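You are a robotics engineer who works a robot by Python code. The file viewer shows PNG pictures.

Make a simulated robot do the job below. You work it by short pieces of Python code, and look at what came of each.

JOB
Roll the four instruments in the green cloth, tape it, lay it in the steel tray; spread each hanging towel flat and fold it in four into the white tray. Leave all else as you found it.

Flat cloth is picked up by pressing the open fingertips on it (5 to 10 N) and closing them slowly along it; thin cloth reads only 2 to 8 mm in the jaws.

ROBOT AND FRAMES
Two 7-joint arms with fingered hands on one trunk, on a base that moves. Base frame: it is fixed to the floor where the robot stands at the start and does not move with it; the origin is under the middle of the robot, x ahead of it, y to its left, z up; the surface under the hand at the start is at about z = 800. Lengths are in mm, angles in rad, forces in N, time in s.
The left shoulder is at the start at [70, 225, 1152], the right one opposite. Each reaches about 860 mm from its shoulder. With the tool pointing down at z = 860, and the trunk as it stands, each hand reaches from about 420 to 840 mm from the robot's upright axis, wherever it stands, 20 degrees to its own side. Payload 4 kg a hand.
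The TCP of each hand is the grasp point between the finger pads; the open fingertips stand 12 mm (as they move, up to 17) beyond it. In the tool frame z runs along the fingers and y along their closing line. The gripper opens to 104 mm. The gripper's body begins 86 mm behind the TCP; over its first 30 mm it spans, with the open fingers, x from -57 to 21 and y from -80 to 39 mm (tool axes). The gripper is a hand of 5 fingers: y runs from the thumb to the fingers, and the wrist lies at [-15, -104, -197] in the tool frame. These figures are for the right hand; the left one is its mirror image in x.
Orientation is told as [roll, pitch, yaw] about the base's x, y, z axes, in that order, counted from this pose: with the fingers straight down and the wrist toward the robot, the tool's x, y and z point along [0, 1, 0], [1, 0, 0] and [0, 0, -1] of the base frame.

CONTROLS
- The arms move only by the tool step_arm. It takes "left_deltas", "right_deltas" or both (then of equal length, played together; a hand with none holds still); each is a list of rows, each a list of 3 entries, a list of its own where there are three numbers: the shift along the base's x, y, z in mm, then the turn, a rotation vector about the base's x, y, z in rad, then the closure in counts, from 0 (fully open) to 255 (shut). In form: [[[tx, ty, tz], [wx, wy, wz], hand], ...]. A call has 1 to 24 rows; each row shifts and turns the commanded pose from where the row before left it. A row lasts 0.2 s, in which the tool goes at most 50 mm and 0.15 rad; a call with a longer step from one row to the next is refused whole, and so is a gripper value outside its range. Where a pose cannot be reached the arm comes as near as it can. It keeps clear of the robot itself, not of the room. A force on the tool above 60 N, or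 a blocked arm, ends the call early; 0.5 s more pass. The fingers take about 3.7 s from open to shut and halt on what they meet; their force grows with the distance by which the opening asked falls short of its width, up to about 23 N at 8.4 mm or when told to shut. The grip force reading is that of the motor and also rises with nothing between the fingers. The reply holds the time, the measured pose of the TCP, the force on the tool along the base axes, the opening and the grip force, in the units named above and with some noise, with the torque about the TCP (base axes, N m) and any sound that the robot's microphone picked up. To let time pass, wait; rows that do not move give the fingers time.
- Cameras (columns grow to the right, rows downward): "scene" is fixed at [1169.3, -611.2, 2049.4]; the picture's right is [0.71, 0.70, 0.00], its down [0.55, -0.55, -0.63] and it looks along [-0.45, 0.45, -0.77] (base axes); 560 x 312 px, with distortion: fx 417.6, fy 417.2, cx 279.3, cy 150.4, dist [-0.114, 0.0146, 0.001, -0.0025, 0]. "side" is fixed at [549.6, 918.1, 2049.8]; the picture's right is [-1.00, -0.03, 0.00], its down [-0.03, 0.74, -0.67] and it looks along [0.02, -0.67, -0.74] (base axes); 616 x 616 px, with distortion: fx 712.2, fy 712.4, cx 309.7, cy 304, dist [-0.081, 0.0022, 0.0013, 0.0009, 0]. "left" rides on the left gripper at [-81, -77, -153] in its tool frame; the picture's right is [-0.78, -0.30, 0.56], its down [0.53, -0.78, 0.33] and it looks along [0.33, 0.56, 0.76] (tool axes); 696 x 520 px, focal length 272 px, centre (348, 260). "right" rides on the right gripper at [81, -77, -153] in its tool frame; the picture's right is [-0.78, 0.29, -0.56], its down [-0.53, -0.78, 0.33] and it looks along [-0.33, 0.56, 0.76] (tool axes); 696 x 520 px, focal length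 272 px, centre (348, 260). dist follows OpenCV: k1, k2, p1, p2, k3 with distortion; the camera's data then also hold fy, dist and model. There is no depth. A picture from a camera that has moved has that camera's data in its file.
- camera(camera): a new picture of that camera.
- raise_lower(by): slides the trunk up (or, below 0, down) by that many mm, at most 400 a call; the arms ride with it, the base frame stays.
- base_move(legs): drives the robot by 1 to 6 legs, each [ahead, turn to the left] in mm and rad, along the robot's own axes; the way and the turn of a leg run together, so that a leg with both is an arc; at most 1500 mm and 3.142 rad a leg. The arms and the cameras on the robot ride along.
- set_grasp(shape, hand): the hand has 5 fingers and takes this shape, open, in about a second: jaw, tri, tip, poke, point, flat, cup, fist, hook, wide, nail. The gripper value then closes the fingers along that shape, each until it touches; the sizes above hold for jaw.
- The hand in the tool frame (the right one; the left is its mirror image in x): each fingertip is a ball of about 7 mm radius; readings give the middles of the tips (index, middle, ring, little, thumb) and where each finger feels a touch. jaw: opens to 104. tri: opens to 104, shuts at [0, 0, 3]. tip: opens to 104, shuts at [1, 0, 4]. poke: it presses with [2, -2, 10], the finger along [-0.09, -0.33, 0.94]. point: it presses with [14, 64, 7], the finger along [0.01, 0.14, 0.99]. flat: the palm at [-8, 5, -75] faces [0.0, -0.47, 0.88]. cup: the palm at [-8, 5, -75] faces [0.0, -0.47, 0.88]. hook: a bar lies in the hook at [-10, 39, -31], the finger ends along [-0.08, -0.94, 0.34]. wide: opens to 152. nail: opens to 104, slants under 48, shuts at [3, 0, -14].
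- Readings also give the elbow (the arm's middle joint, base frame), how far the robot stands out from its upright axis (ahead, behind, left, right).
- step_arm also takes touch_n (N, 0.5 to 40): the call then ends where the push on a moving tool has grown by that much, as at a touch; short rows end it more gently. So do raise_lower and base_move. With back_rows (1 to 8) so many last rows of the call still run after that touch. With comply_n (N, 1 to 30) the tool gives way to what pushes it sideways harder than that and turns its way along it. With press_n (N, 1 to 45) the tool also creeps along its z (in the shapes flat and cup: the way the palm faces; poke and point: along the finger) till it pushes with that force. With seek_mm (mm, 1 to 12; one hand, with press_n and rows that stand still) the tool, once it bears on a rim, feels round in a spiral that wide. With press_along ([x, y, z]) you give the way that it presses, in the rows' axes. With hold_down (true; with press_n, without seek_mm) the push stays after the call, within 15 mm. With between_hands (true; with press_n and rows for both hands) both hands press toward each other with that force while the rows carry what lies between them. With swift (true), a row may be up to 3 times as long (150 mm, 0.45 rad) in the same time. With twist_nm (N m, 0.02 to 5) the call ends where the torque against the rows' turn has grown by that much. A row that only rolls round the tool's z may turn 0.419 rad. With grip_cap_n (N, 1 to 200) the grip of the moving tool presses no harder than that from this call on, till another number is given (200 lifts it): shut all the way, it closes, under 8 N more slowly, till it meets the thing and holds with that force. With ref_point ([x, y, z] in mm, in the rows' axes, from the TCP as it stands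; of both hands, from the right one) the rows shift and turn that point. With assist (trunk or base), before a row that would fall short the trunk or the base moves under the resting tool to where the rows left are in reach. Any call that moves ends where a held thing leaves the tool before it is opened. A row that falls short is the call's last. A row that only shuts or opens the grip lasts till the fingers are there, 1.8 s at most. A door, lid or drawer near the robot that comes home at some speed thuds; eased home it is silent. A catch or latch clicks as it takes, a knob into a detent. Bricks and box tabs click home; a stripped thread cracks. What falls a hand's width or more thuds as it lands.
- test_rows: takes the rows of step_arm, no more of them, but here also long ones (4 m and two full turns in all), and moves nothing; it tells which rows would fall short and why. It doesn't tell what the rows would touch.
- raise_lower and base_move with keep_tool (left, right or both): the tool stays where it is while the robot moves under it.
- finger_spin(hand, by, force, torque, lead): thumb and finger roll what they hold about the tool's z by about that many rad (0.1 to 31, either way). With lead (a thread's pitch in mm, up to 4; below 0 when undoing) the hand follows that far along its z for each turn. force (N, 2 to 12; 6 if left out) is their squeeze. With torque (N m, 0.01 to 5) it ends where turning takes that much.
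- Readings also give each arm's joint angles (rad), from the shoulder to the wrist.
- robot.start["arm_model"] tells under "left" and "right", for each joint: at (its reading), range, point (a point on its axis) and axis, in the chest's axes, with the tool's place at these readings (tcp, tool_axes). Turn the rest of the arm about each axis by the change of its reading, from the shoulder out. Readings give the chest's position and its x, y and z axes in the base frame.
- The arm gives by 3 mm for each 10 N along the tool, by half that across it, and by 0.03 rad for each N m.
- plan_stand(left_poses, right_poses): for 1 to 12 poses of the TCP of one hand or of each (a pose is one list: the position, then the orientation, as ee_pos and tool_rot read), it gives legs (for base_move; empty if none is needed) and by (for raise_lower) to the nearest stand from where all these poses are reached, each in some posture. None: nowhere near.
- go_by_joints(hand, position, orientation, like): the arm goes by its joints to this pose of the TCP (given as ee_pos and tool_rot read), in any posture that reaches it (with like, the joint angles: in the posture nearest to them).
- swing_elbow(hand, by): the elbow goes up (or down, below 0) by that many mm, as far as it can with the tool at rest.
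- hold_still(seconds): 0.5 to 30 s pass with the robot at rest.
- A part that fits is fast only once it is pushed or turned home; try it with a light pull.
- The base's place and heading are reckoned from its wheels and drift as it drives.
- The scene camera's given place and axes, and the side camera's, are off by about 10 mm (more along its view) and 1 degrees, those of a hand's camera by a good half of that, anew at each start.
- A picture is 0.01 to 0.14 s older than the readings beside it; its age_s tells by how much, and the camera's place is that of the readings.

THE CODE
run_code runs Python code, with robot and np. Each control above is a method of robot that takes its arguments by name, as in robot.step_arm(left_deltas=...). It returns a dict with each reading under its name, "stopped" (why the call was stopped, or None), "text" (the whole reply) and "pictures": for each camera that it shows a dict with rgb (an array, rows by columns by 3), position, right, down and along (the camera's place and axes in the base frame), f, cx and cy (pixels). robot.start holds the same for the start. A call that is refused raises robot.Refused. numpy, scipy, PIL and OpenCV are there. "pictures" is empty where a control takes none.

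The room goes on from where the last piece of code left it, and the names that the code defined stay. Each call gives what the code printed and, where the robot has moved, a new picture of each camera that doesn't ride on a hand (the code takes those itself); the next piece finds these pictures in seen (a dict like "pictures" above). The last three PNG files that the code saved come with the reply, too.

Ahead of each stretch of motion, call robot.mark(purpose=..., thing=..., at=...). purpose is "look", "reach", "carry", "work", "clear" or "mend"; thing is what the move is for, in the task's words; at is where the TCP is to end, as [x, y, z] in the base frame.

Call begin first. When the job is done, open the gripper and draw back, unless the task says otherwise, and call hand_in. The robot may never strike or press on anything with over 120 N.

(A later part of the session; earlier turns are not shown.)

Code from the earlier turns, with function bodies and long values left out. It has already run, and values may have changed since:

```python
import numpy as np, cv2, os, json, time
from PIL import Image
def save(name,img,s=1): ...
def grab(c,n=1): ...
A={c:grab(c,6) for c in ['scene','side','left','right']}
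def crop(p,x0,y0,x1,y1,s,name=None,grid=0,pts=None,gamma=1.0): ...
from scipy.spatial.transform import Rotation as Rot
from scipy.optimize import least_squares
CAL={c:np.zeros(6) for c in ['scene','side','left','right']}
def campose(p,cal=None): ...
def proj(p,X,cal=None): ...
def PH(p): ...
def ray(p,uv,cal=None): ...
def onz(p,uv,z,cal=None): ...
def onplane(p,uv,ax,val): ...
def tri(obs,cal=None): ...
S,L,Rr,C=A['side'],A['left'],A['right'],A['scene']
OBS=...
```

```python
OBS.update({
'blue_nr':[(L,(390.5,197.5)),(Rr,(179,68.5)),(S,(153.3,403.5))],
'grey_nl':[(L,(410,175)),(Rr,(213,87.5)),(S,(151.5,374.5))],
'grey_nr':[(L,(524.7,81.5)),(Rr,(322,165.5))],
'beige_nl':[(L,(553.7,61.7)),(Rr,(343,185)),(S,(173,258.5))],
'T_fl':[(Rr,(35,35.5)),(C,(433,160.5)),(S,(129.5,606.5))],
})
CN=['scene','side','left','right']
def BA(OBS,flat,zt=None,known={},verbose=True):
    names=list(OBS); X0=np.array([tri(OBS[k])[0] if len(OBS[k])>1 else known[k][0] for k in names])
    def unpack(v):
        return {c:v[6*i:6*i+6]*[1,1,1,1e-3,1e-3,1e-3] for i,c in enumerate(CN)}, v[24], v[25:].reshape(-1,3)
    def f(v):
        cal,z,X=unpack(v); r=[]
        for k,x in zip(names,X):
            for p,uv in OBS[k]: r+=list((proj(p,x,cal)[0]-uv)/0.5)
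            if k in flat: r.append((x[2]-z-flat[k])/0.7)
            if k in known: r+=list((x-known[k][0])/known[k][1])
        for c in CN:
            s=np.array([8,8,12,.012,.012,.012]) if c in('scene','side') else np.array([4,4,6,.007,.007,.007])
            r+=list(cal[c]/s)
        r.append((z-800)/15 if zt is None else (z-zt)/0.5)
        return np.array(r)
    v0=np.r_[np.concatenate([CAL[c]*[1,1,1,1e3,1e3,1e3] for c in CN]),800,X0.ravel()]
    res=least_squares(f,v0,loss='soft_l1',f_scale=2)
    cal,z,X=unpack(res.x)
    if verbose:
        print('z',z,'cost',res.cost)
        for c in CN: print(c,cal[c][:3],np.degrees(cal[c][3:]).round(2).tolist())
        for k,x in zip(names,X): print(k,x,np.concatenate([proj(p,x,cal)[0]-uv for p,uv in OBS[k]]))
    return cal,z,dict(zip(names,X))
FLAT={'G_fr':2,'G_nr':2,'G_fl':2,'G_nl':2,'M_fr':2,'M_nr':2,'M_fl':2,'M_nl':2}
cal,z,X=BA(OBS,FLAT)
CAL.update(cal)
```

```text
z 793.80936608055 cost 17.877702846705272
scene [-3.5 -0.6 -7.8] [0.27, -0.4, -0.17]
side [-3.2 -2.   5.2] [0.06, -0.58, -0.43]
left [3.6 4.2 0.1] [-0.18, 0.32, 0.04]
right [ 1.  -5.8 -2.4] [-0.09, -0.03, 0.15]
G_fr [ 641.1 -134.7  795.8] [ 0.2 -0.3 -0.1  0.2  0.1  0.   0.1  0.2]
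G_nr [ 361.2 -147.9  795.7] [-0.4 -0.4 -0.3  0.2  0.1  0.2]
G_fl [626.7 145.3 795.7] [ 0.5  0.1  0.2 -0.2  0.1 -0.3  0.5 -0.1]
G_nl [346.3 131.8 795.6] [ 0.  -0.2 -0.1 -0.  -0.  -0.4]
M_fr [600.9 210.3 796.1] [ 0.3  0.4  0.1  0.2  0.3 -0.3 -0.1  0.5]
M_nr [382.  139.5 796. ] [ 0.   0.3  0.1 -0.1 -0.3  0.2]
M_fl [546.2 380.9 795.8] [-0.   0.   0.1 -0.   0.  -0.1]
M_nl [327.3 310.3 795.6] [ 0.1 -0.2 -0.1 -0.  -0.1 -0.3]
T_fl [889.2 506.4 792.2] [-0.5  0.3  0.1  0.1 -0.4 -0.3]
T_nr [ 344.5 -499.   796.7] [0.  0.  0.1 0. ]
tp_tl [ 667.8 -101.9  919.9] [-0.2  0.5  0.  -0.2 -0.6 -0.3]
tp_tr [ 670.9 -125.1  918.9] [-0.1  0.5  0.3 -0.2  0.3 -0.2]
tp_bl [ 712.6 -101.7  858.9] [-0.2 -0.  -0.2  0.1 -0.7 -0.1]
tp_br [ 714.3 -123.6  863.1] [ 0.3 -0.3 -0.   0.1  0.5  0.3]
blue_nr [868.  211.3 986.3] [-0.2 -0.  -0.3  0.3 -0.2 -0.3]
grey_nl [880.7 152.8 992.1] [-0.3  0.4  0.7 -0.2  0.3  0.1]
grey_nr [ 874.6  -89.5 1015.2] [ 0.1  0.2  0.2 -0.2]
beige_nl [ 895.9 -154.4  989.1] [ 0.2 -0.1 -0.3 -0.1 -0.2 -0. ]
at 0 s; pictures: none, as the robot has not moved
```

```python
ZT=796
def ortho(p,z,x0=280,x1=950,y0=-560,y1=560,s=1.0,name=None,grid=50,gamma=1.0,pts=None):
    # picture: up=+x, left=+y
    xs=np.arange(x1,x0,-1/s); ys=np.arange(y1,y0,-1/s)
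    XX,YY=np.meshgrid(xs,ys,indexing='ij')
    W=np.c_[XX.ravel(),YY.ravel(),np.full(XX.size,z)]
    uv=proj(p,W).astype(np.float32)
    o,R=campose(p); uv[((W-o)@R[:,2])<5]=-1
    im=cv2.remap(np.asarray(p['rgb'],np.float32),uv[:,0].reshape(XX.shape),uv[:,1].reshape(XX.shape),cv2.INTER_CUBIC).clip(0,255)
    if gamma!=1: im=255*(im/255)**gamma
    im=im.astype(np.uint8).copy()
    if grid:
        for x in range(int(np.ceil(x0/grid))*grid,int(x1),grid):
            cv2.putText(im,str(x),(2,int((x1-x)*s)+4),0,0.4,(255,0,0),1)
            for y in range(int(np.ceil(y0/grid))*grid,int(y1),grid):
                cv2.drawMarker(im,(int(round((y1-y)*s)),int(round((x1-x)*s))),(255,0,0),cv2.MARKER_CROSS,4,1)
        for y in range(int(np.ceil(y0/grid))*grid,int(y1),grid):
            cv2.putText(im,str(y),(int((y1-y)*s)-12,12),0,0.4,(255,0,0),1)
    if pts is not None:
        for q in pts: cv2.drawMarker(im,(int(round((y1-q[1])*s)),int(round((x1-q[0])*s))),(255,0,255),cv2.MARKER_TILTED_CROSS,8,1)
    if name: Image.fromarray(im).save(name)
    return im
def front(p,x,y0=-560,y1=560,z0=780,z1=1300,s=1.0,name=None,grid=50,gamma=1.0):
    zs=np.arange(z1,z0,-1/s); ys=np.arange(y1,y0,-1/s)
    ZZ,YY=np.meshgrid(zs,ys,indexing='ij')
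    W=np.c_[np.full(ZZ.size,x),YY.ravel(),ZZ.ravel()]
    uv=proj(p,W).astype(np.float32)
    o,R=campose(p); uv[((W-o)@R[:,2])<5]=-1
    im=cv2.remap(np.asarray(p['rgb'],np.float32),uv[:,0].reshape(ZZ.shape),uv[:,1].reshape(ZZ.shape),cv2.INTER_CUBIC).clip(0,255)
    if gamma!=1: im=255*(im/255)**gamma
    im=im.astype(np.uint8).copy()
    if grid:
        for z in range(int(np.ceil(z0/grid))*grid,int(z1),grid):
            cv2.putText(im,str(z),(2,int((z1-z)*s)+4),0,0.4,(255,0,0),1)
            for y in range(int(np.ceil(y0/grid))*grid,int(y1),grid):
                cv2.drawMarker(im,(int(round((y1-y)*s)),int(round((z1-z)*s))),(255,0,0),cv2.MARKER_CROSS,4,1)
        for y in range(int(np.ceil(y0/grid))*grid,int(y1),grid):
            cv2.putText(im,str(y),(int((y1-y)*s)-12,12),0,0.4,(255,0,0),1)
    if name: Image.fromarray(im).save(name)
    return im
ortho(S,ZT,s=1.25,name='a.png')
Image.fromarray(np.vstack([front(L,880,z0=900,z1=1250,s=1.2),front(Rr,880,z0=900,z1=1250,s=1.2),front(C,895,z0=900,z1=1250,s=1.2)])).save('b.png')
ortho(L,ZT+14,310,630,110,400,s=3.5,name='c.png',grid=20)
# rail
print(tri([(L,(358.5,122)),(S,(131.3,316))]))
print(tri([(Rr,(386,120)),(S,(156,198)),(C,(343,209))]))
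print('post L',onz(S,(143,598),ZT),onz(Rr,(29,44),ZT),onz(C,(426.5,158),ZT),'post R',onz(S,(195.5,231),ZT),onz(L,(693,28),ZT))
```

```text
(array([ 878.8,  171.5, 1173.3]), array([-0.1, -1.8,  0.9,  1.9]))
(array([ 895.8, -127.6, 1172.7]), array([ 1.4, -1. ,  0.9,  1.7, -0.6,  0.7]))
post L [[866.7 491.9 796. ]] [[861.9 492.8 796. ]] [[864.3 495.7 796. ]] post R [[ 917.  -453.5  796. ]] [[ 922.2 -450.7  796. ]]
at 0 s; pictures: a.png, b.png, c.png
```

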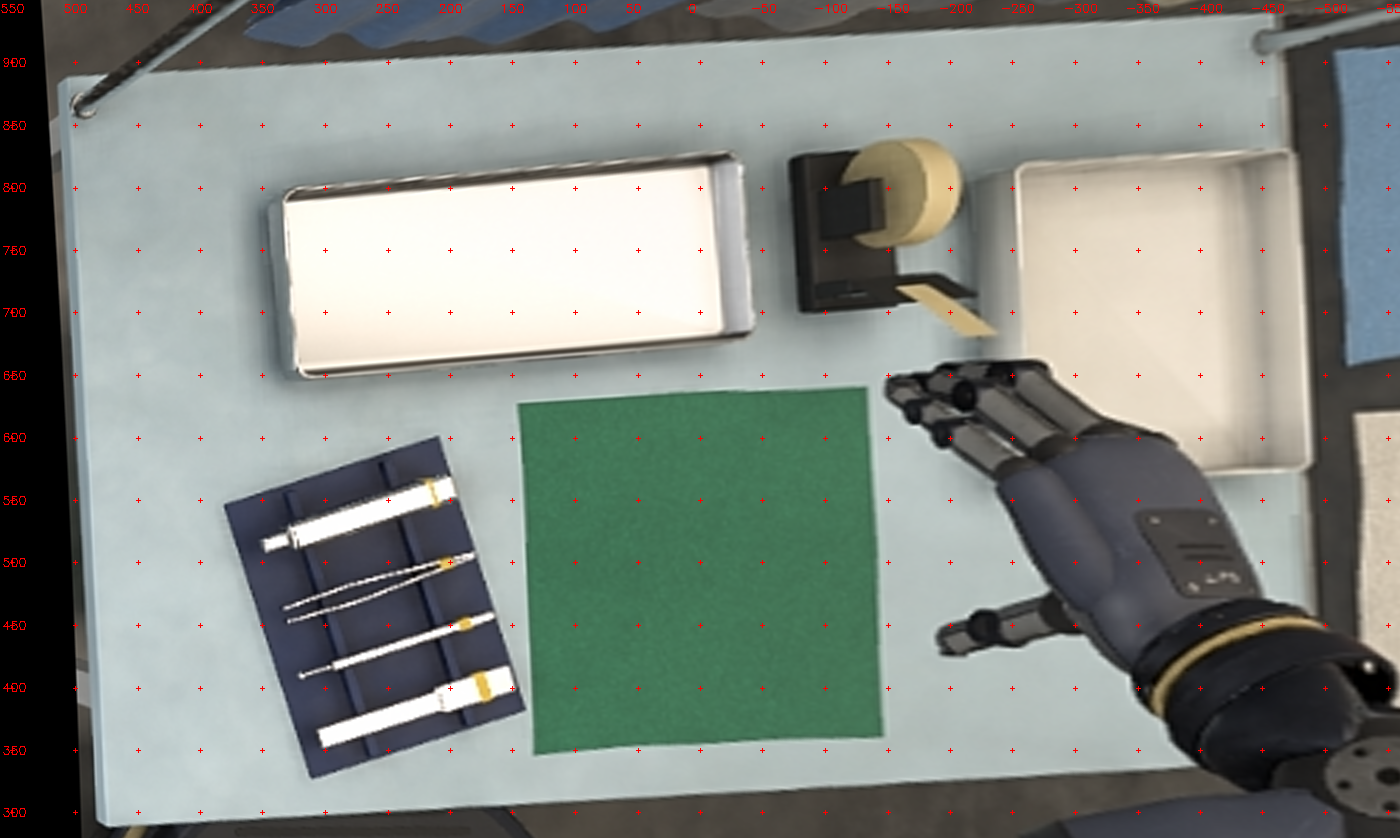

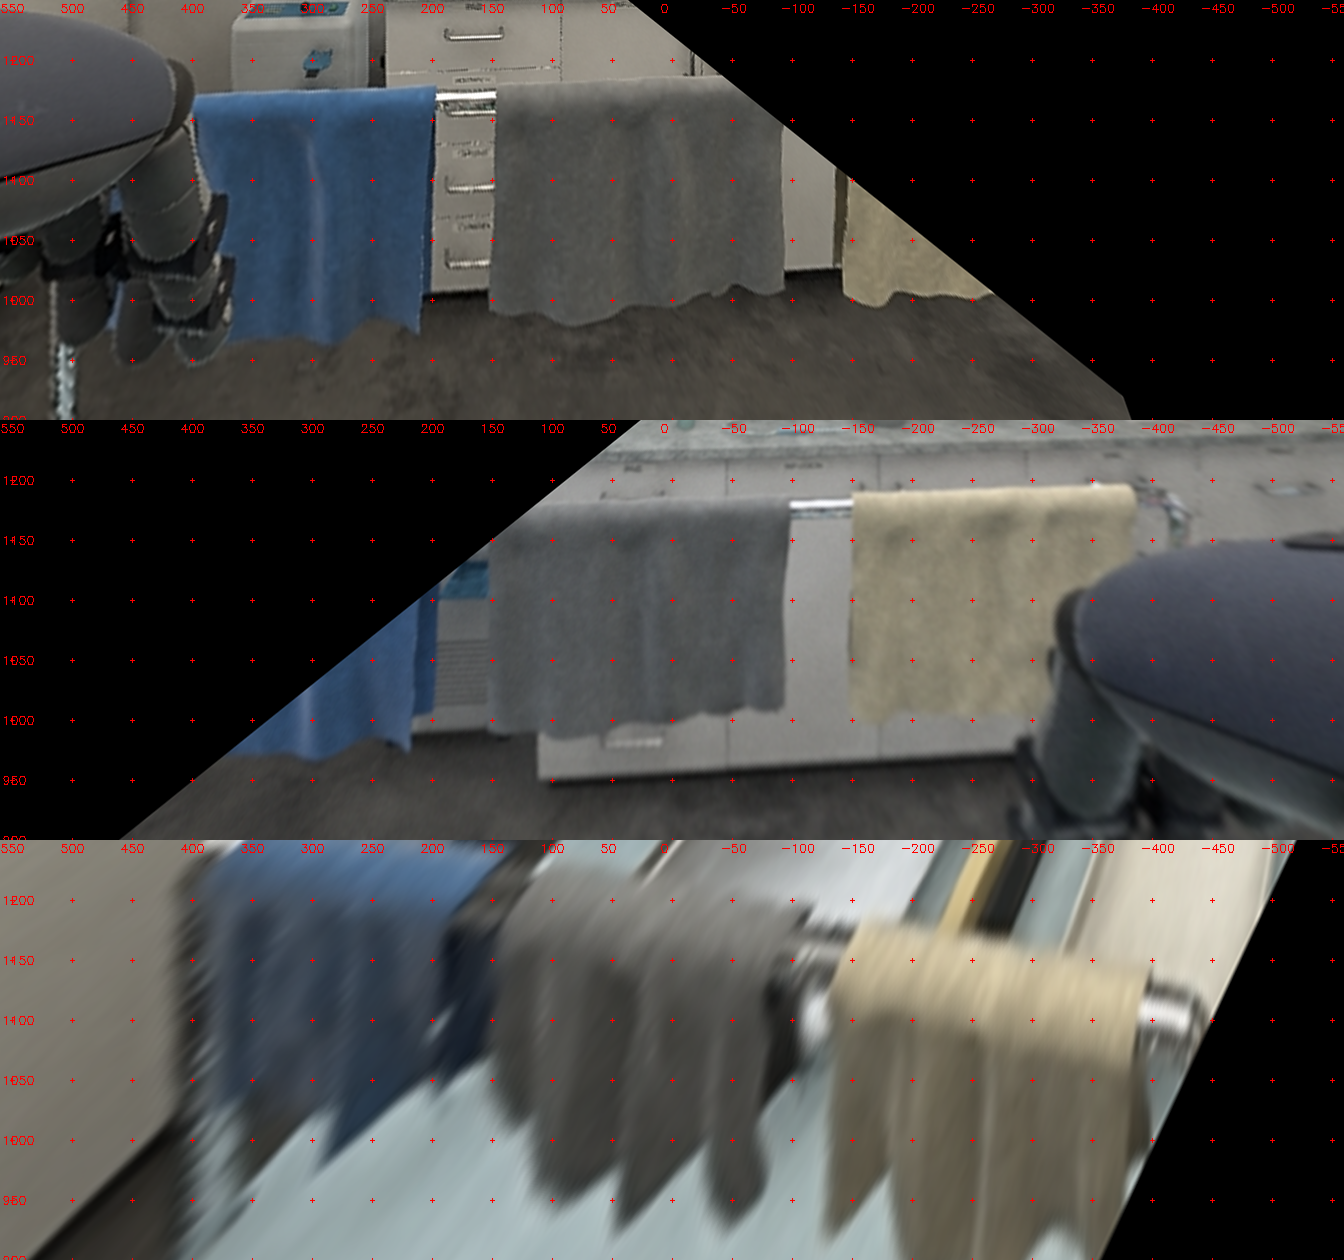

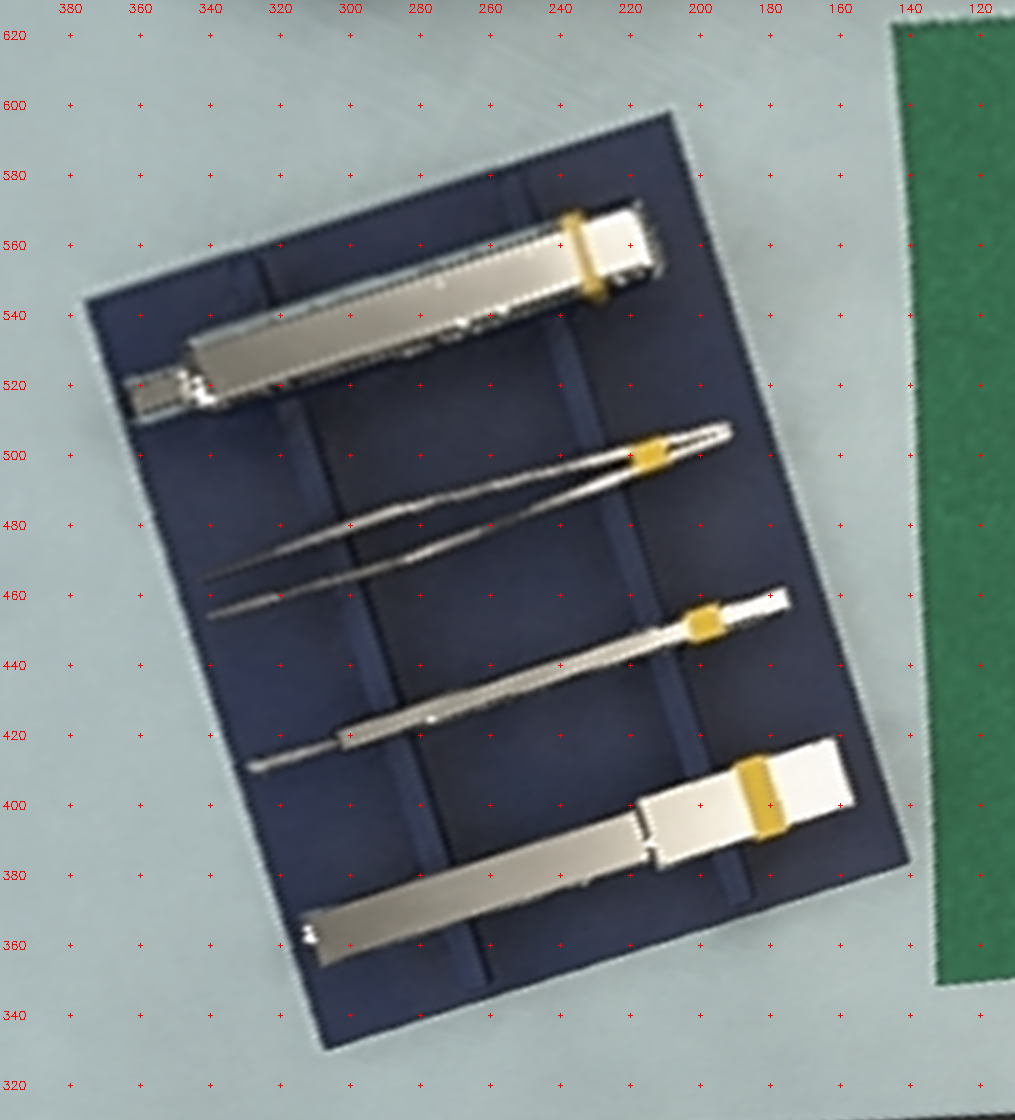

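```python
R0=np.array([[0,1,0],[1,0,0],[0,0,-1.]]).T
def RM(rpy): return Rot.from_euler('xyz',rpy).as_matrix()@R0
def RPY(R): return Rot.from_matrix(R@R0.T).as_euler('xyz')
D=np.radians
ST={'r':robot.start,'grip':{'left':0,'right':0}}
def pose(h,r=None):
    r=r or ST['r']; return np.array(r[h+'_ee_pos'],float),RM(r[h+'_tool_rot'])
def cnt(gap): return int(np.clip(round(255*(1-gap/104.)),0,255))
def show(r,hs=('left','right')):
    print('t',r['time_s'],'stopped:',r['stopped'])
    for h in hs:
        print(' ',h,np.array(r[h+'_ee_pos']),'rpy',np.degrees(r[h+'_tool_rot']),'F',np.array(r[h+'_contact_force']),'gap',r[h+'_finger_gap'],'gf',r[h+'_finger_force'])
    std=set(robot.start.keys())
    for k in r:
        if k not in std: print('  ',k,r[k])
def dR(Ra,Rb): return Rot.from_matrix(Rb@Ra.T).as_rotvec()
def trows(h,wps):
    p,R=pose(h); rows=[]
    for q,Q in wps:
        Q=RM(Q) if np.ndim(Q)==1 else Q
        rows.append([list(map(float,np.array(q)-p)),list(map(float,dR(R,Q))),ST['grip'][h]]); p,R=np.array(q,float),Q
    return rows
def test(left=None,right=None):
    kw={}
    if left: kw['left_deltas']=trows('left',left)
    if right: kw['right_deltas']=trows('right',right)
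    try: return robot.test_rows(**kw)['text']
    except robot.Refused as e: return 'REFUSED '+str(e)
TH=D(3.1)
print(test(left=[([385,235,900],[0,0,D(17.5)]),([385,235,812],[0,0,D(17.5)])]))
print(test(left=[([385,235,900],[0,0,D(17.5)]),([430,0,830],[0,0,TH]),([430,0,810],[0,0,TH])]))
print(test(left=[([365,110,900],[0,0,0]),([365,110,808],[0,0,0])],right=[([375,-110,900],[0,0,0]),([375,-110,808],[0,0,0])]))
print(test(left=[([620,110,900],[0,0,0]),([620,110,808],[0,0,0])],right=[([630,-110,900],[0,0,0]),([630,-110,808],[0,0,0])]))
print(test(right=[([450,0,900],[0,0,0]),([450,0,820],[0,D(-35),0]),([480,0,830],[0,D(55),0])]))
print(test(right=[([580,0,900],[0,0,0]),([580,0,820],[0,D(-35),0]),([600,0,830],[0,D(55),0])]))
```

```text
left hand would fall short: row 1, 2 (row 1: joint 4 at its end (1 is at the shoulder); short by 70.0 mm and 0.052 rad; another posture of the arm reaches the last pose; with assist the robot looks for a place from which the rows are in reach)
left fingertips at the last pose, as now bent (base frame): [[442.0, 247.0, 809.0], [438.0, 263.0, 808.0], [434.0, 280.0, 812.0], [426.0, 293.0, 831.0], [328.0, 217.0, 810.0]]
left hand would fall short: row 1, 2 (row 1: joint 4 at its end (1 is at the shoulder); short by 70.0 mm and 0.052 rad; another posture of the arm reaches the last pose; with assist the robot looks for a place from which the rows are in reach)
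left fingertips at the last pose, as now bent (base frame): [[488.0, -3.0, 807.0], [488.0, 14.0, 806.0], [488.0, 31.0, 810.0], [484.0, 46.0, 829.0], [371.0, -3.0, 808.0]]
left hand would fall short: row 1, 2 (row 1: joint 4 at its end (1 is at the shoulder); short by 80.0 mm and 0.0 rad; another posture of the arm reaches the last pose; with assist the robot looks for a place from which the rows are in reach)
right hand would fall short: row 1 (row 1: joint 4 at its end (1 is at the shoulder); short by 38.0 mm and 0.0 rad; another posture of the arm reaches the last pose; with assist the robot looks for a place from which the rows are in reach)
left fingertips at the last pose, as now bent (base frame): [[423.0, 104.0, 805.0], [424.0, 121.0, 804.0], [425.0, 138.0, 808.0], [422.0, 153.0, 827.0], [306.0, 110.0, 806.0]]
right fingertips at the last pose, as now bent (base frame): [[433.0, -104.0, 805.0], [434.0, -121.0, 804.0], [434.0, -138.0, 808.0], [432.0, -153.0, 827.0], [316.0, -110.0, 806.0]]
every row is in reach
left fingertips at the last pose, as now bent (base frame): [[678.0, 104.0, 805.0], [679.0, 121.0, 804.0], [680.0, 138.0, 808.0], [677.0, 153.0, 827.0], [561.0, 110.0, 806.0]]
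right fingertips at the last pose, as now bent (base frame): [[688.0, -104.0, 805.0], [689.0, -121.0, 804.0], [689.0, -138.0, 808.0], [687.0, -153.0, 827.0], [571.0, -110.0, 806.0]]
every row is in reach
right fingertips at the last pose, as now bent (base frame): [[511.0, 6.0, 781.0], [510.0, -11.0, 780.0], [514.0, -28.0, 782.0], [528.0, -43.0, 794.0], [444.0, 0.0, 877.0]]
right hand would fall short: row 3 (row 3: the arm is stretched; short by 2.0 mm and 0.157 rad; no clear posture reaches the last pose from here; it does with the base 100.0 mm ahead and 0.0 to the left; it does with the tool turned by [0.209, -0.367, -0.297] rad about the base axes; with assist the robot looks for a place from which the rows are in reach)
right fingertips at the last pose, as now bent (base frame): [[631.0, 6.0, 781.0], [630.0, -11.0, 780.0], [634.0, -28.0, 782.0], [648.0, -43.0, 794.0], [564.0, 0.0, 877.0]]
at 0 s; pictures: scene, side
```

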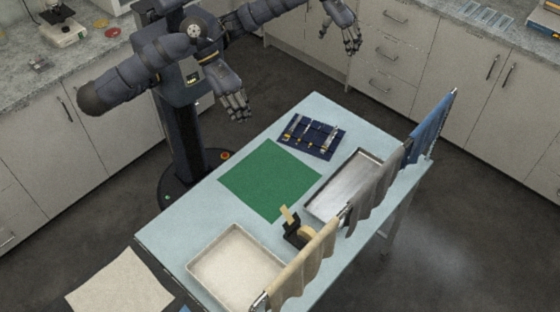

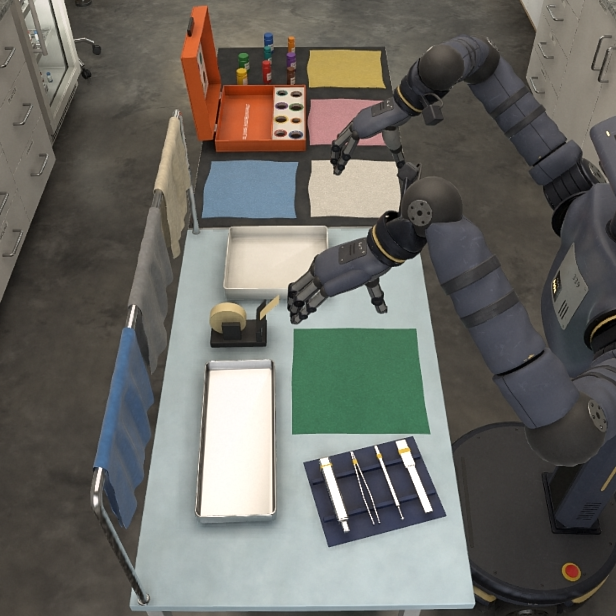

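```python
AM=robot.start['arm_model']
def FK(h,q,full=False):
    m=AM[h]; R=np.eye(3); t=np.zeros(3); pts=[]
    for i in range(7):
        a=np.array(m['axis'][i]); a=a/np.linalg.norm(a); p=np.array(m['point'][i])
        pts.append(R@p+t)
        Ri=Rot.from_rotvec(a*(q[i]-m['at'][i])).as_matrix()
        t=R@(p-Ri@p)+t; R=R@Ri
    T=np.array(m['tool_axes']).T
    return (R@np.array(m['tcp'])+t,R@T,pts) if full else (R@np.array(m['tcp'])+t,R@T)
def IK(h,p,R,chest,q0=None,w=0.02):
    R=RM(R) if np.ndim(R)==1 else R
    m=AM[h]; lo,hi=np.array(m['range']).T; q0=np.array(q0 if q0 is not None else m['at'])
    def f(q):
        a,B=FK(h,q); return np.r_[(a+chest-p)/10,dR(B,R)*20,w*(q-q0)]
    r=least_squares(f,np.clip(q0,lo+0.06,hi-0.06),bounds=(lo+0.05,hi-0.05))
    a,B=FK(h,r.x)
    return r.x,np.linalg.norm(a+chest-p),np.degrees(np.linalg.norm(dR(B,R)))
tests=[('left',[385,235,870],[0,0,17.5]),('left',[365,110,870],[0,0,0]),('left',[365,110,808],[0,0,0]),('right',[450,0,820],[0,-35,0]),('right',[480,0,830],[0,55,0]),('right',[590,0,830],[0,50,0]),('right',[690,-112,895],[0,-37,0]),('right',[740,100,830],[0,0,0]),('right',[720,-340,830],[0,0,0])]
for dz,dx in [(0,0),(80,0),(140,0),(200,0),(0,-80)]:
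    print(dz,dx)
    for h,p,e in tests:
        q,ep,er=IK(h,np.array(p),D(e),np.array([dx,0,1152+dz])); print('   ',h,p,e,np.round(q,2).tolist(),round(ep),round(er))
```

```text
0 0
    left [385, 235, 870] [0, 0, 17.5] [2.06, 0.87, -2.51, 2.46, 0.73, -1.24, 2.09] 15 3
    left [365, 110, 870] [0, 0, 0] [1.84, 0.51, -2.2, 2.46, 0.76, -1.39, 2.13] 12 3
    left [365, 110, 808] [0, 0, 0] [1.21, 0.72, -1.87, 2.43, 0.36, -1.6, 1.83] 0 0
    right [450, 0, 820] [0, -35, 0] [1.61, -0.13, -2.48, 2.07, -2.81, 1.85, -0.51] 0 0
    right [480, 0, 830] [0, 55, 0] [1.41, 0.15, -1.71, 1.1, -1.38, 1.54, -2.2] 0 0
    right [590, 0, 830] [0, 50, 0] [1.39, -0.27, -1.71, 0.13, -1.41, 1.58, -2.75] 4 1
    right [690, -112, 895] [0, -37, 0] [1.88, 0.21, -2.52, 1.64, -2.81, 1.05, -0.8] 7 6
    right [740, 100, 830] [0, 0, 0] [1.34, -0.35, -1.57, 0.28, -2.19, 0.86, -2.28] 10 3
    right [720, -340, 830] [0, 0, 0] [1.44, 0.73, -1.77, 1.04, -1.81, 0.68, -2.64] 0 0
80 0
    left [385, 235, 870] [0, 0, 17.5] [1.23, 1.08, -1.93, 2.41, 0.31, -1.45, 1.89] 0 0
    left [365, 110, 870] [0, 0, 0] [1.17, 0.71, -1.89, 2.39, 0.3, -1.58, 1.83] 0 0
    left [365, 110, 808] [0, 0, 0] [1.04, 0.69, -1.95, 2.25, 0.15, -1.48, 1.85] 0 0
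    right [450, 0, 820] [0, -35, 0] [1.42, -0.17, -2.52, 1.84, -2.81, 1.8, -0.54] 8 5
    right [480, 0, 830] [0, 55, 0] [1.27, 0.08, -1.74, 0.93, -1.46, 1.45, -2.3] 0 0
    right [590, 0, 830] [0, 50, 0] [1.28, -0.26, -1.96, 0.13, -1.22, 1.4, -2.75] 12 4
    right [690, -112, 895] [0, -37, 0] [1.69, 0.15, -2.52, 1.47, -2.81, 1.07, -0.8] 11 10
    right [740, 100, 830] [0, 0, 0] [1.2, -0.35, -1.57, 0.23, -2.33, 0.7, -2.21] 23 5
    right [720, -340, 830] [0, 0, 0] [1.29, 0.63, -1.77, 0.87, -1.8, 0.54, -2.69] 0 0
140 0
    left [385, 235, 870] [0, 0, 17.5] [1.09, 1.02, -1.95, 2.26, 0.17, -1.37, 1.96] 0 0
    left [365, 110, 870] [0, 0, 0] [1.05, 0.69, -1.94, 2.25, 0.15, -1.48, 1.85] 0 0
    left [365, 110, 808] [0, 0, 0] [0.94, 0.65, -1.97, 2.08, 0.04, -1.37, 1.88] 0 0
    right [450, 0, 820] [0, -35, 0] [1.27, -0.18, -2.52, 1.65, -2.81, 1.73, -0.59] 14 10
    right [480, 0, 830] [0, 55, 0] [1.16, -0.0, -1.74, 0.72, -1.51, 1.39, -2.41] 0 0
    right [590, 0, 830] [0, 50, 0] [1.19, -0.25, -1.96, 0.13, -1.25, 1.26, -2.75] 21 7
    right [690, -112, 895] [0, -37, 0] [1.54, 0.09, -2.52, 1.3, -2.81, 1.04, -0.81] 13 12
    right [740, 100, 830] [0, 0, 0] [1.1, -0.35, -1.57, 0.19, -2.44, 0.58, -2.13] 40 7
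    right [720, -340, 830] [0, 0, 0] [1.16, 0.52, -1.7, 0.64, -1.7, 0.45, -2.88] 0 0
200 0
    left [385, 235, 870] [0, 0, 17.5] [0.96, 0.94, -1.96, 2.1, 0.06, -1.29, 2.02] 0 0
    left [365, 110, 870] [0, 0, 0] [0.94, 0.66, -1.97, 2.09, 0.04, -1.38, 1.88] 0 0
    left [365, 110, 808] [0, 0, 0] [0.83, 0.6, -1.98, 1.89, -0.05, -1.26, 1.93] 0 0
    right [450, 0, 820] [0, -35, 0] [1.13, -0.2, -2.52, 1.42, -2.81, 1.63, -0.64] 18 14
    right [480, 0, 830] [0, 55, 0] [1.02, -0.24, -1.65, 0.19, -1.59, 1.34, -2.7] 0 0
    right [590, 0, 830] [0, 50, 0] [1.09, -0.24, -1.71, 0.12, -1.55, 1.14, -2.74] 33 10
    right [690, -112, 895] [0, -37, 0] [1.37, 0.03, -2.52, 1.08, -2.81, 0.98, -0.82] 15 15
    right [740, 100, 830] [0, 0, 0] [1.01, -0.35, -1.57, 0.14, -2.58, 0.46, -2.03] 63 9
    right [720, -340, 830] [0, 0, 0] [1.07, 0.39, -1.77, 0.42, -1.57, 0.32, -2.95] 9 3
0 -80
    left [385, 235, 870] [0, 0, 17.5] [1.48, 1.05, -1.79, 2.28, 0.68, -1.41, 1.69] 0 0
    left [365, 110, 870] [0, 0, 0] [1.43, 0.74, -1.74, 2.29, 0.66, -1.48, 1.66] 0 0
    left [365, 110, 808] [0, 0, 0] [1.28, 0.72, -1.8, 2.21, 0.48, -1.41, 1.68] 0 0
    right [450, 0, 820] [0, -35, 0] [1.69, -0.1, -2.52, 1.89, -2.81, 1.58, -0.55] 0 0
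    right [480, 0, 830] [0, 55, 0] [1.37, -0.22, -1.59, 0.25, -1.5, 1.67, -2.68] 0 0
    right [590, 0, 830] [0, 50, 0] [1.41, -0.23, -1.65, 0.12, -1.48, 1.42, -2.76] 37 12
    right [690, -112, 895] [0, -37, 0] [1.78, 0.16, -2.52, 1.28, -2.81, 0.8, -0.86] 4 4
    right [740, 100, 830] [0, 0, 0] [1.34, -0.35, -1.57, 0.16, -2.17, 0.64, -2.34] 54 11
    right [720, -340, 830] [0, 0, 0] [1.41, 0.42, -1.75, 0.49, -1.57, 0.64, -2.95] 11 4
at 0 s; pictures: none, as the robot has not moved
```

```python
LOG=[]
def upd(r):
    ST['r']=r; LOG.append({k:v for k,v in r.items() if k not in('pictures',)}); return r
def dense(p0,Ra,wps,blend=30):
    Ps=[np.array(p0,float)]+[np.array(w[0],float) for w in wps]
    Rs=[Ra]
    for w in wps: Rs.append(Rs[-1] if w[1] is None else (RM(w[1]) if np.ndim(w[1])==1 else w[1]))
    n=len(Ps)-1
    def lin(t):
        i=int(min(max(np.floor(t),0),n-1)); f=t-i
        return Ps[i]*(1-f)+Ps[i+1]*f, Rot.from_rotvec(dR(Rs[i],Rs[i+1])*f).as_matrix()@Rs[i]
    Ls=[max(np.linalg.norm(Ps[i+1]-Ps[i]),1e-6) for i in range(n)]
    out=[]
    for t in np.linspace(0,n,n*60+1):
        p,R=lin(t); k=int(round(t))
        if 0<k<n and blend>0:
            a=min(0.5,blend/Ls[k-1]); b=min(0.5,blend/Ls[k])
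            if k-a<t<k+b:
                s=0.5*(t-(k-a))/a if t<=k else 0.5+0.5*(t-k)/b
                p=(1-s)**2*lin(k-a)[0]+2*s*(1-s)*Ps[k]+s*s*lin(k+b)[0]
        out.append((p,R,t))
    return out
def plan(left=None,right=None,v=35,w=0.11,blend=30,n=None,ease=True,start=None):
    # waypoints: (pos, rpy|R|None[, gap]); both hands have equal numbers of waypoints and keep in step
    W={h:x for h,x in(('left',left),('right',right)) if x}
    Dn={h:dense(*(start[h] if start else pose(h)),x,blend) for h,x in W.items()}
    m=len(next(iter(Dn.values()))); assert all(len(d)==m for d in Dn.values())
    c=np.zeros(m)
    for i in range(1,m):
        c[i]=c[i-1]+1e-6+max(max(np.linalg.norm(d[i][0]-d[i-1][0])/v,np.linalg.norm(dR(d[i-1][1],d[i][1]))/w) for d in Dn.values())
    if n is None: n=max(1,int(np.ceil(c[-1]+(1.2 if ease and c[-1]>1.5 else 0))))
    sp=np.ones(n)
    if ease and n>=3: sp[0]=0.55; sp[-1]=0.4
    if ease and n>=6: sp[-2]=0.8
    cs=np.r_[0,np.cumsum(sp)]/sp.sum()*c[-1]
    fi=np.interp(cs,c,np.arange(m)); rows={}; poses={}
    for h,d in Dn.items():
        seq=[]
        for f in fi:
            i=min(int(f),m-2); a=f-i
            seq.append((d[i][0]*(1-a)+d[i+1][0]*a,Rot.from_rotvec(dR(d[i][1],d[i+1][1])*a).as_matrix()@d[i][1],d[i][2]*(1-a)+d[i+1][2]*a))
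        g=ST['grip'][h]; gs=[]
        for x in W[h]:
            if len(x)>2 and x[2] is not None: g=cnt(x[2])
            gs.append(g)
        rows[h]=[[[float(z) for z in seq[i+1][0]-seq[i][0]],[float(z) for z in dR(seq[i][1],seq[i+1][1])],gs[min(int(seq[i+1][2]-1e-4),len(gs)-1)]] for i in range(n)]
        poses[h]=seq
    return rows,poses
def run(rows,**kw):
    n=len(next(iter(rows.values()))); k=int(np.ceil(n/24)); sz=int(np.ceil(n/k))
    for i in range(0,n,sz):
        r=upd(robot.step_arm(**{h+'_deltas':x[i:i+sz] for h,x in rows.items()},**kw))
        for h,x in rows.items(): ST['grip'][h]=x[min(i+sz,n)-1][2]
        if r['stopped']: break
    return r
def check(rows):
    n=len(next(iter(rows.values())))
    if n>24:
        k=int(np.ceil(n/24)); rr={}
        for h,x in rows.items():
            rr[h]=[]
            for i in range(0,n,k):
                R=Rot.identity()
                for y in x[i:i+k]: R=Rot.from_rotvec(y[1])*R
                rr[h].append([np.sum([y[0] for y in x[i:i+k]],0).tolist(),R.as_rotvec().tolist(),x[i][2]])
        rows=rr
    return robot.test_rows(**{h+'_deltas':x for h,x in rows.items()})['text']
def go(left=None,right=None,v=35,w=0.11,blend=30,n=None,ease=True,chk=True,quiet=False,**kw):
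    rows,_=plan(left,right,v,w,blend,n,ease)
    if chk:
        t=check(rows)
        if 'every row is in reach' not in t:
            raise RuntimeError(t)
    r=run(rows,**kw)
    if not quiet: show(r,list(rows))
    return r
def mark(purpose,thing,at): robot.mark(purpose=purpose,thing=thing,at=[float(x) for x in at])
mark('reach','first instrument',[400,240,885])
r=upd(robot.raise_lower(by=80)); show(r)
r=go(left=[([470,242,1050],[0,0,D(12)],60),([400,240,885],[0,0,D(17.5)],40)],v=42)
print(r['text'])
L1=grab('left',4); save('a.png',L1['rgb'],1.7)
```

```text
t 1.6 stopped: None
  left [ 543.9  241.1 1378. ] rpy [0. 0. 0.] F [-1.8  0.8  0.2] gap 103.6 gf 0.1
  right [ 492.6 -129.2 1338.4] rpy [0.  0.1 0.1] F [-0.2  0.9 -1. ] gap 103.6 gf 0.0
t 4.7 stopped: None
  left [398.8 239.6 885.3] rpy [-0.3 -0.1 17.4] F [-1.   2.   1.3] gap 38.8 gf 0.1
   left joints allow a turn about the tool's z of [1.047, -1.222]
time_s: 4.7
left_ee_pos: [398.8, 239.6, 885.3]
left_tool_rot: [-0.005, -0.002, 0.304]
left_contact_force: [-1.0, 2.0, 1.3]
left_moment: [-0.27, -0.08, -0.06]
left_finger_gap: 38.8
left_finger_force: 0.1
left_shape: jaw
left_fingertips: [[-6.2, 26.8, 3.8], [10.1, 26.9, 3.4], [26.8, 28.6, 0.1], [41.9, 29.6, -12.2], [0.3, -28.6, 3.0]]
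left_joint angles: [1.374, 1.086, -2.007, 2.402, 0.386, -1.403, 1.895]
left_elbow: [235.0, 508.0, 1191.0]
right_ee_pos: [492.1, -129.2, 1339.2]
right_tool_rot: [0.0, 0.002, 0.0]
right_contact_force: [0.2, -0.6, -0.5]
right_moment: [0.15, -0.16, -0.09]
right_finger_gap: 103.6
right_finger_force: 0.0
right_shape: jaw
right_fingertips: [[6.5, 57.9, 2.6], [-10.9, 59.9, 4.6], [-28.2, 58.7, 0.0], [-42.4, 57.4, -19.8], [0.6, -59.2, 1.8]]
right_joint angles: [2.272, 0.644, -1.485, 1.723, -1.508, 1.681, -2.058]
right_elbow: [280.0, -407.0, 1411.0]
left joints allow a turn about the tool's z of: [1.047, -1.222]
trunk travel left (down, up): [-727.0, 213.0]
robot x, y, heading: [-4.2, -2.6, 0.003]
stands out: [570.0, 270.0, 580.0, 480.0]
chest position: [0.2, 0.1, 1232.0]
chest axes: [[1.0, 0.0, -0.0001], [0.0, 1.0, -0.0001], [0.0001, 0.0001, 1.0]]
at 5 s; pictures: scene, side, a.png
```

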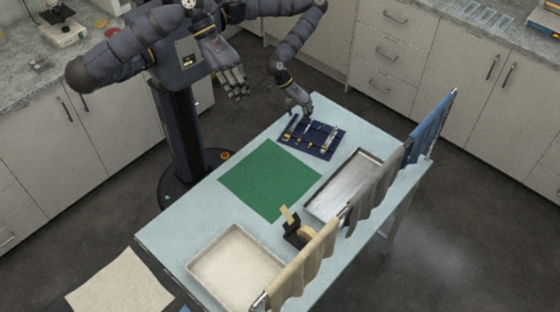

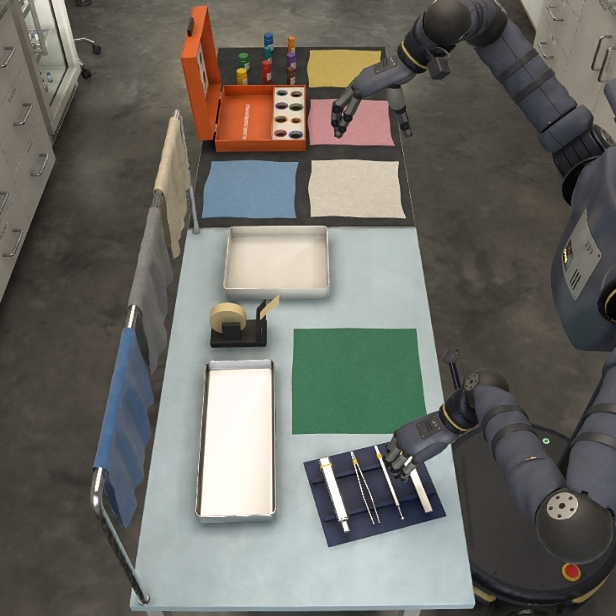

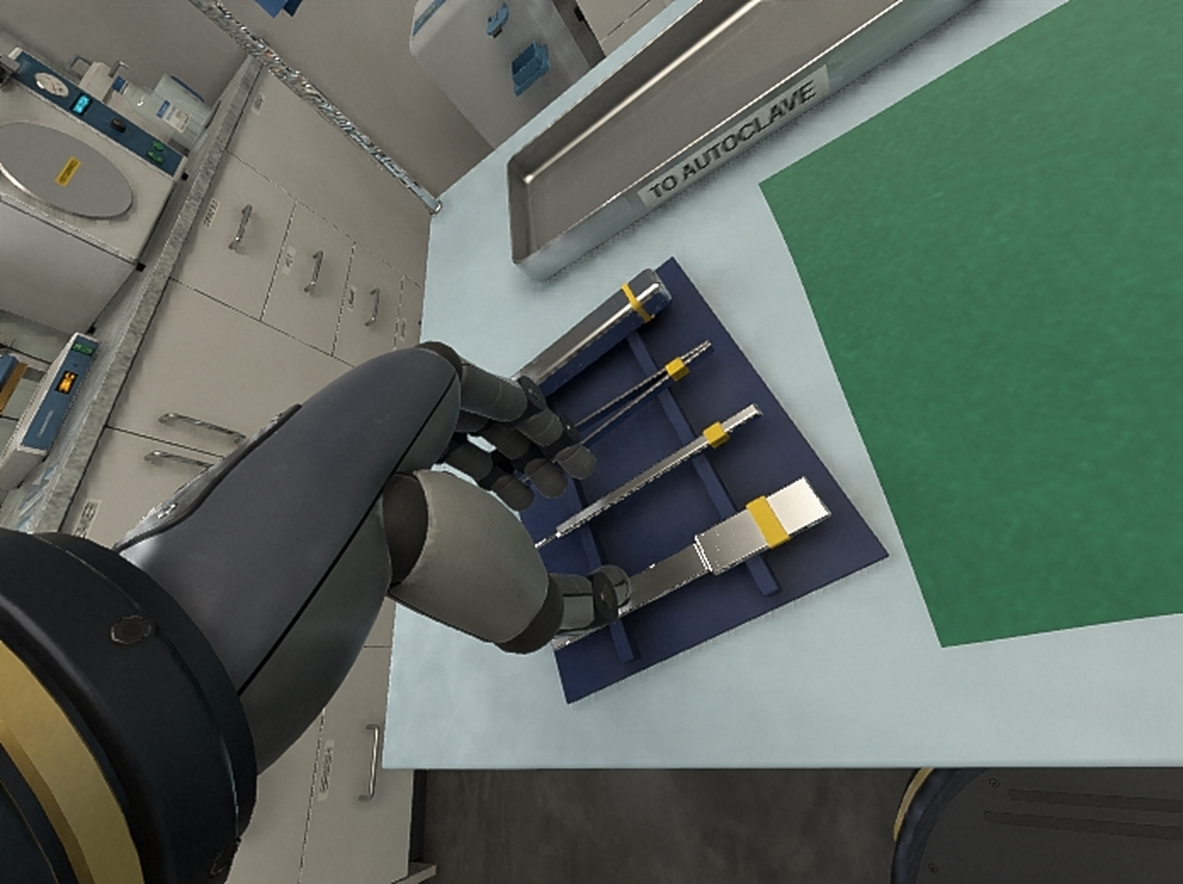

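```python
S1=grab('side',4); C1=grab('scene',4)
crop(L1,290,95,570,425,4,'a.png',10,gamma=0.75)
crop(L1,340,140,500,350,6,'b.png',10,gamma=0.6)
for k in ['G_fl','G_nl','M_fr','M_nr','M_nl','T_fl']: print(k,proj(L1,X[k]))
```

```text
G_fl [[445.9 107.6]]
G_nl [[553.8 377.9]]
M_fr [[395.6 151. ]]
M_nr [[522.8 325.3]]
M_nl [[335.  412.4]]
T_fl [[255.2 118.8]]
at 5 s; pictures: a.png, b.png
```

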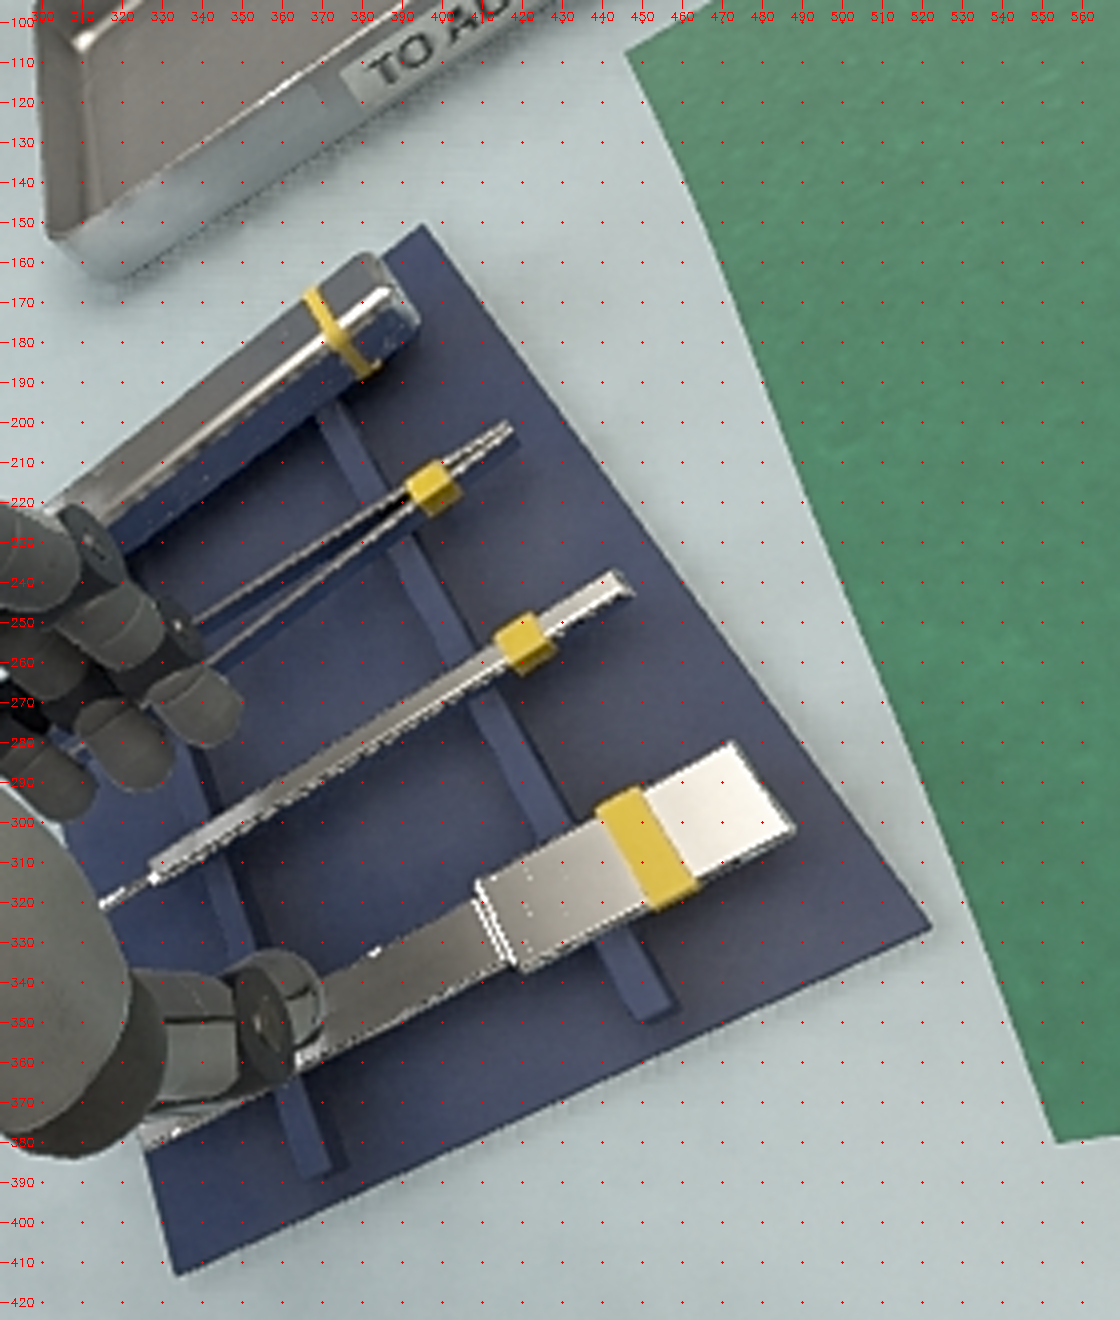

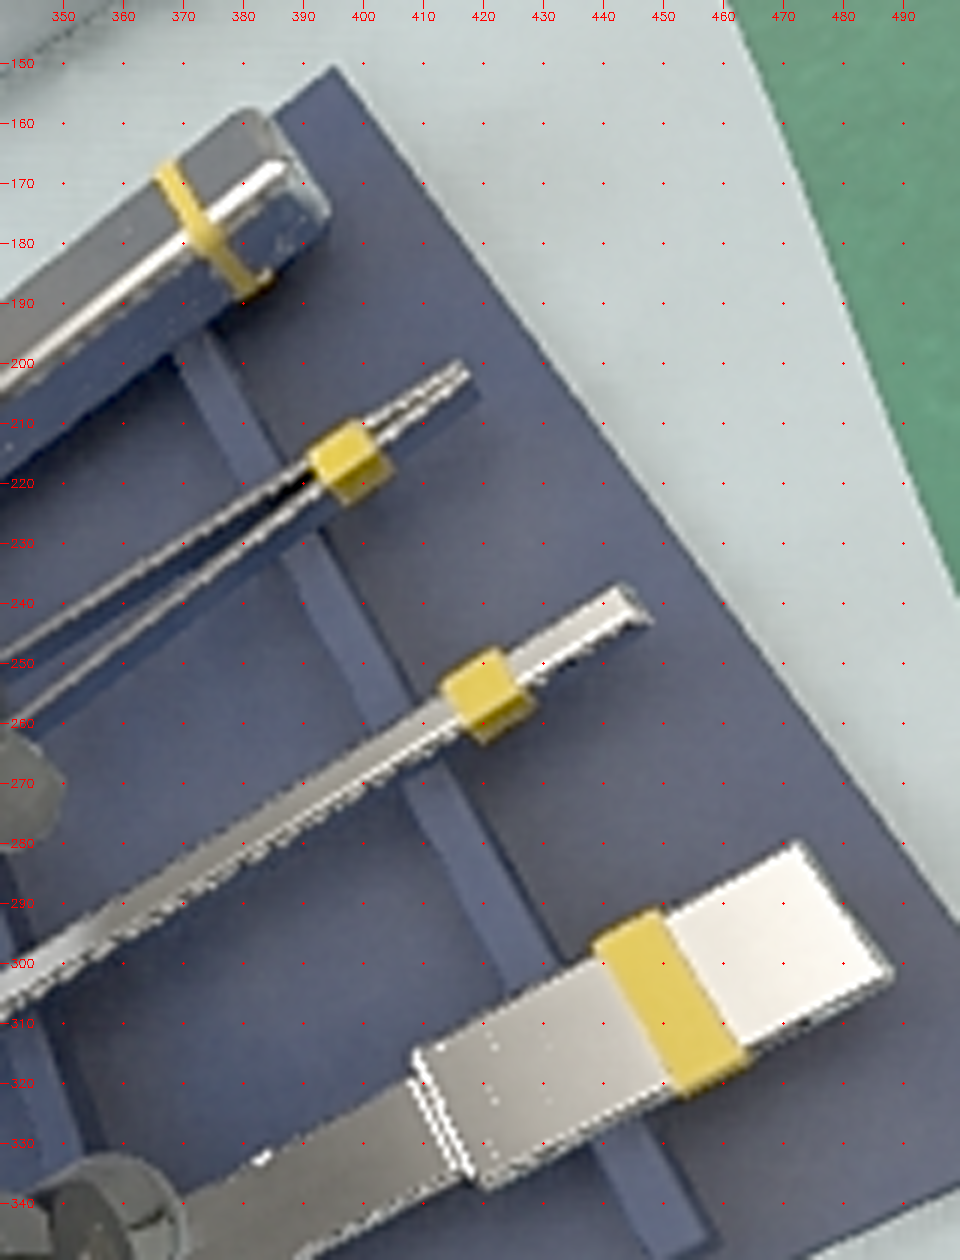

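```python
OBS['G_fl'].append((L1,(445.6,107.5))); OBS['G_nl'].append((L1,(553.8,380.3))); OBS['M_fr'].append((L1,(395,150.3))); OBS['M_nr'].append((L1,(522.5,326.3))); OBS['M_nl'].append((L1,(333.3,413.7)))
cal,z,X=BA(OBS,FLAT); CAL.update(cal); ZT=z
crop(L,410,325,600,495,7,'a.png',10,gamma=0.7)
crop(S,310,430,445,540,9,'b.png',10,gamma=0.9)
```

```text
z 796.1940571917722 cost 18.980400500863045
scene [-4.2 -1.2 -4.1] [0.32, -0.45, -0.11]
side [-2.7 -3.   9.2] [0.09, -0.51, -0.46]
left [ 4.6  3.9 -0.9] [-0.27, 0.4, 0.09]
right [ 1.1 -4.8 -3.1] [-0.18, -0.04, 0.12]
G_fr [ 638.2 -135.2  798.2] [ 0.1 -0.3 -0.1  0.2  0.1 -0.   0.1  0.1]
G_nr [ 359.3 -148.3  798.1] [-0.4 -0.4 -0.3  0.2  0.1  0.2]
G_fl [623.9 143.7 797.9] [ 0.6  0.1  0.3 -0.1  0.1 -0.2  0.4 -0.1 -0.1 -0.2]
G_nl [344.2 130.6 798. ] [ 0.2 -0.1 -0.   0.2 -0.1 -0.3  0.  -0.1]
M_fr [598.5 208.4 798.6] [ 0.3  0.2  0.1  0.1  0.4 -0.4 -0.1  0.5 -0.1  0.2]
M_nr [380.2 138.2 798.5] [-0.   0.3 -0.  -0.1 -0.2  0.2  0.   0.1]
M_fl [543.9 378.7 798.1] [-0.  -0.   0.  -0.   0.  -0.2]
M_nl [325.7 308.7 798.2] [ 0.1 -0.1 -0.3 -0.  -0.  -0.3  0.2  0. ]
T_fl [885.9 503.6 793.7] [-0.5  0.3  0.   0.2 -0.4 -0.3]
T_nr [ 342.6 -498.2  799.5] [0.  0.  0.1 0. ]
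tp_tl [ 665.1 -102.4  921.7] [-0.2  0.5  0.  -0.2 -0.6 -0.3]
tp_tr [ 668.2 -125.6  920.7] [-0.1  0.5  0.3 -0.2  0.3 -0.2]
tp_bl [ 709.6 -102.3  860.8] [-0.3 -0.  -0.1  0.1 -0.8 -0.1]
tp_br [ 711.4 -124.1  865. ] [ 0.3 -0.3 -0.   0.1  0.5  0.2]
blue_nr [864.8 209.6 987.4] [-0.2 -0.  -0.3  0.3 -0.2 -0.3]
grey_nl [877.4 151.3 993.1] [-0.3  0.4  0.8 -0.2  0.3  0.1]
grey_nr [ 871.5  -90.2 1016.2] [ 0.1  0.2  0.2 -0.2]
beige_nl [ 892.5 -154.7  990.3] [ 0.2 -0.1 -0.4 -0.1 -0.2  0. ]
at 5 s; pictures: a.png, b.png
```

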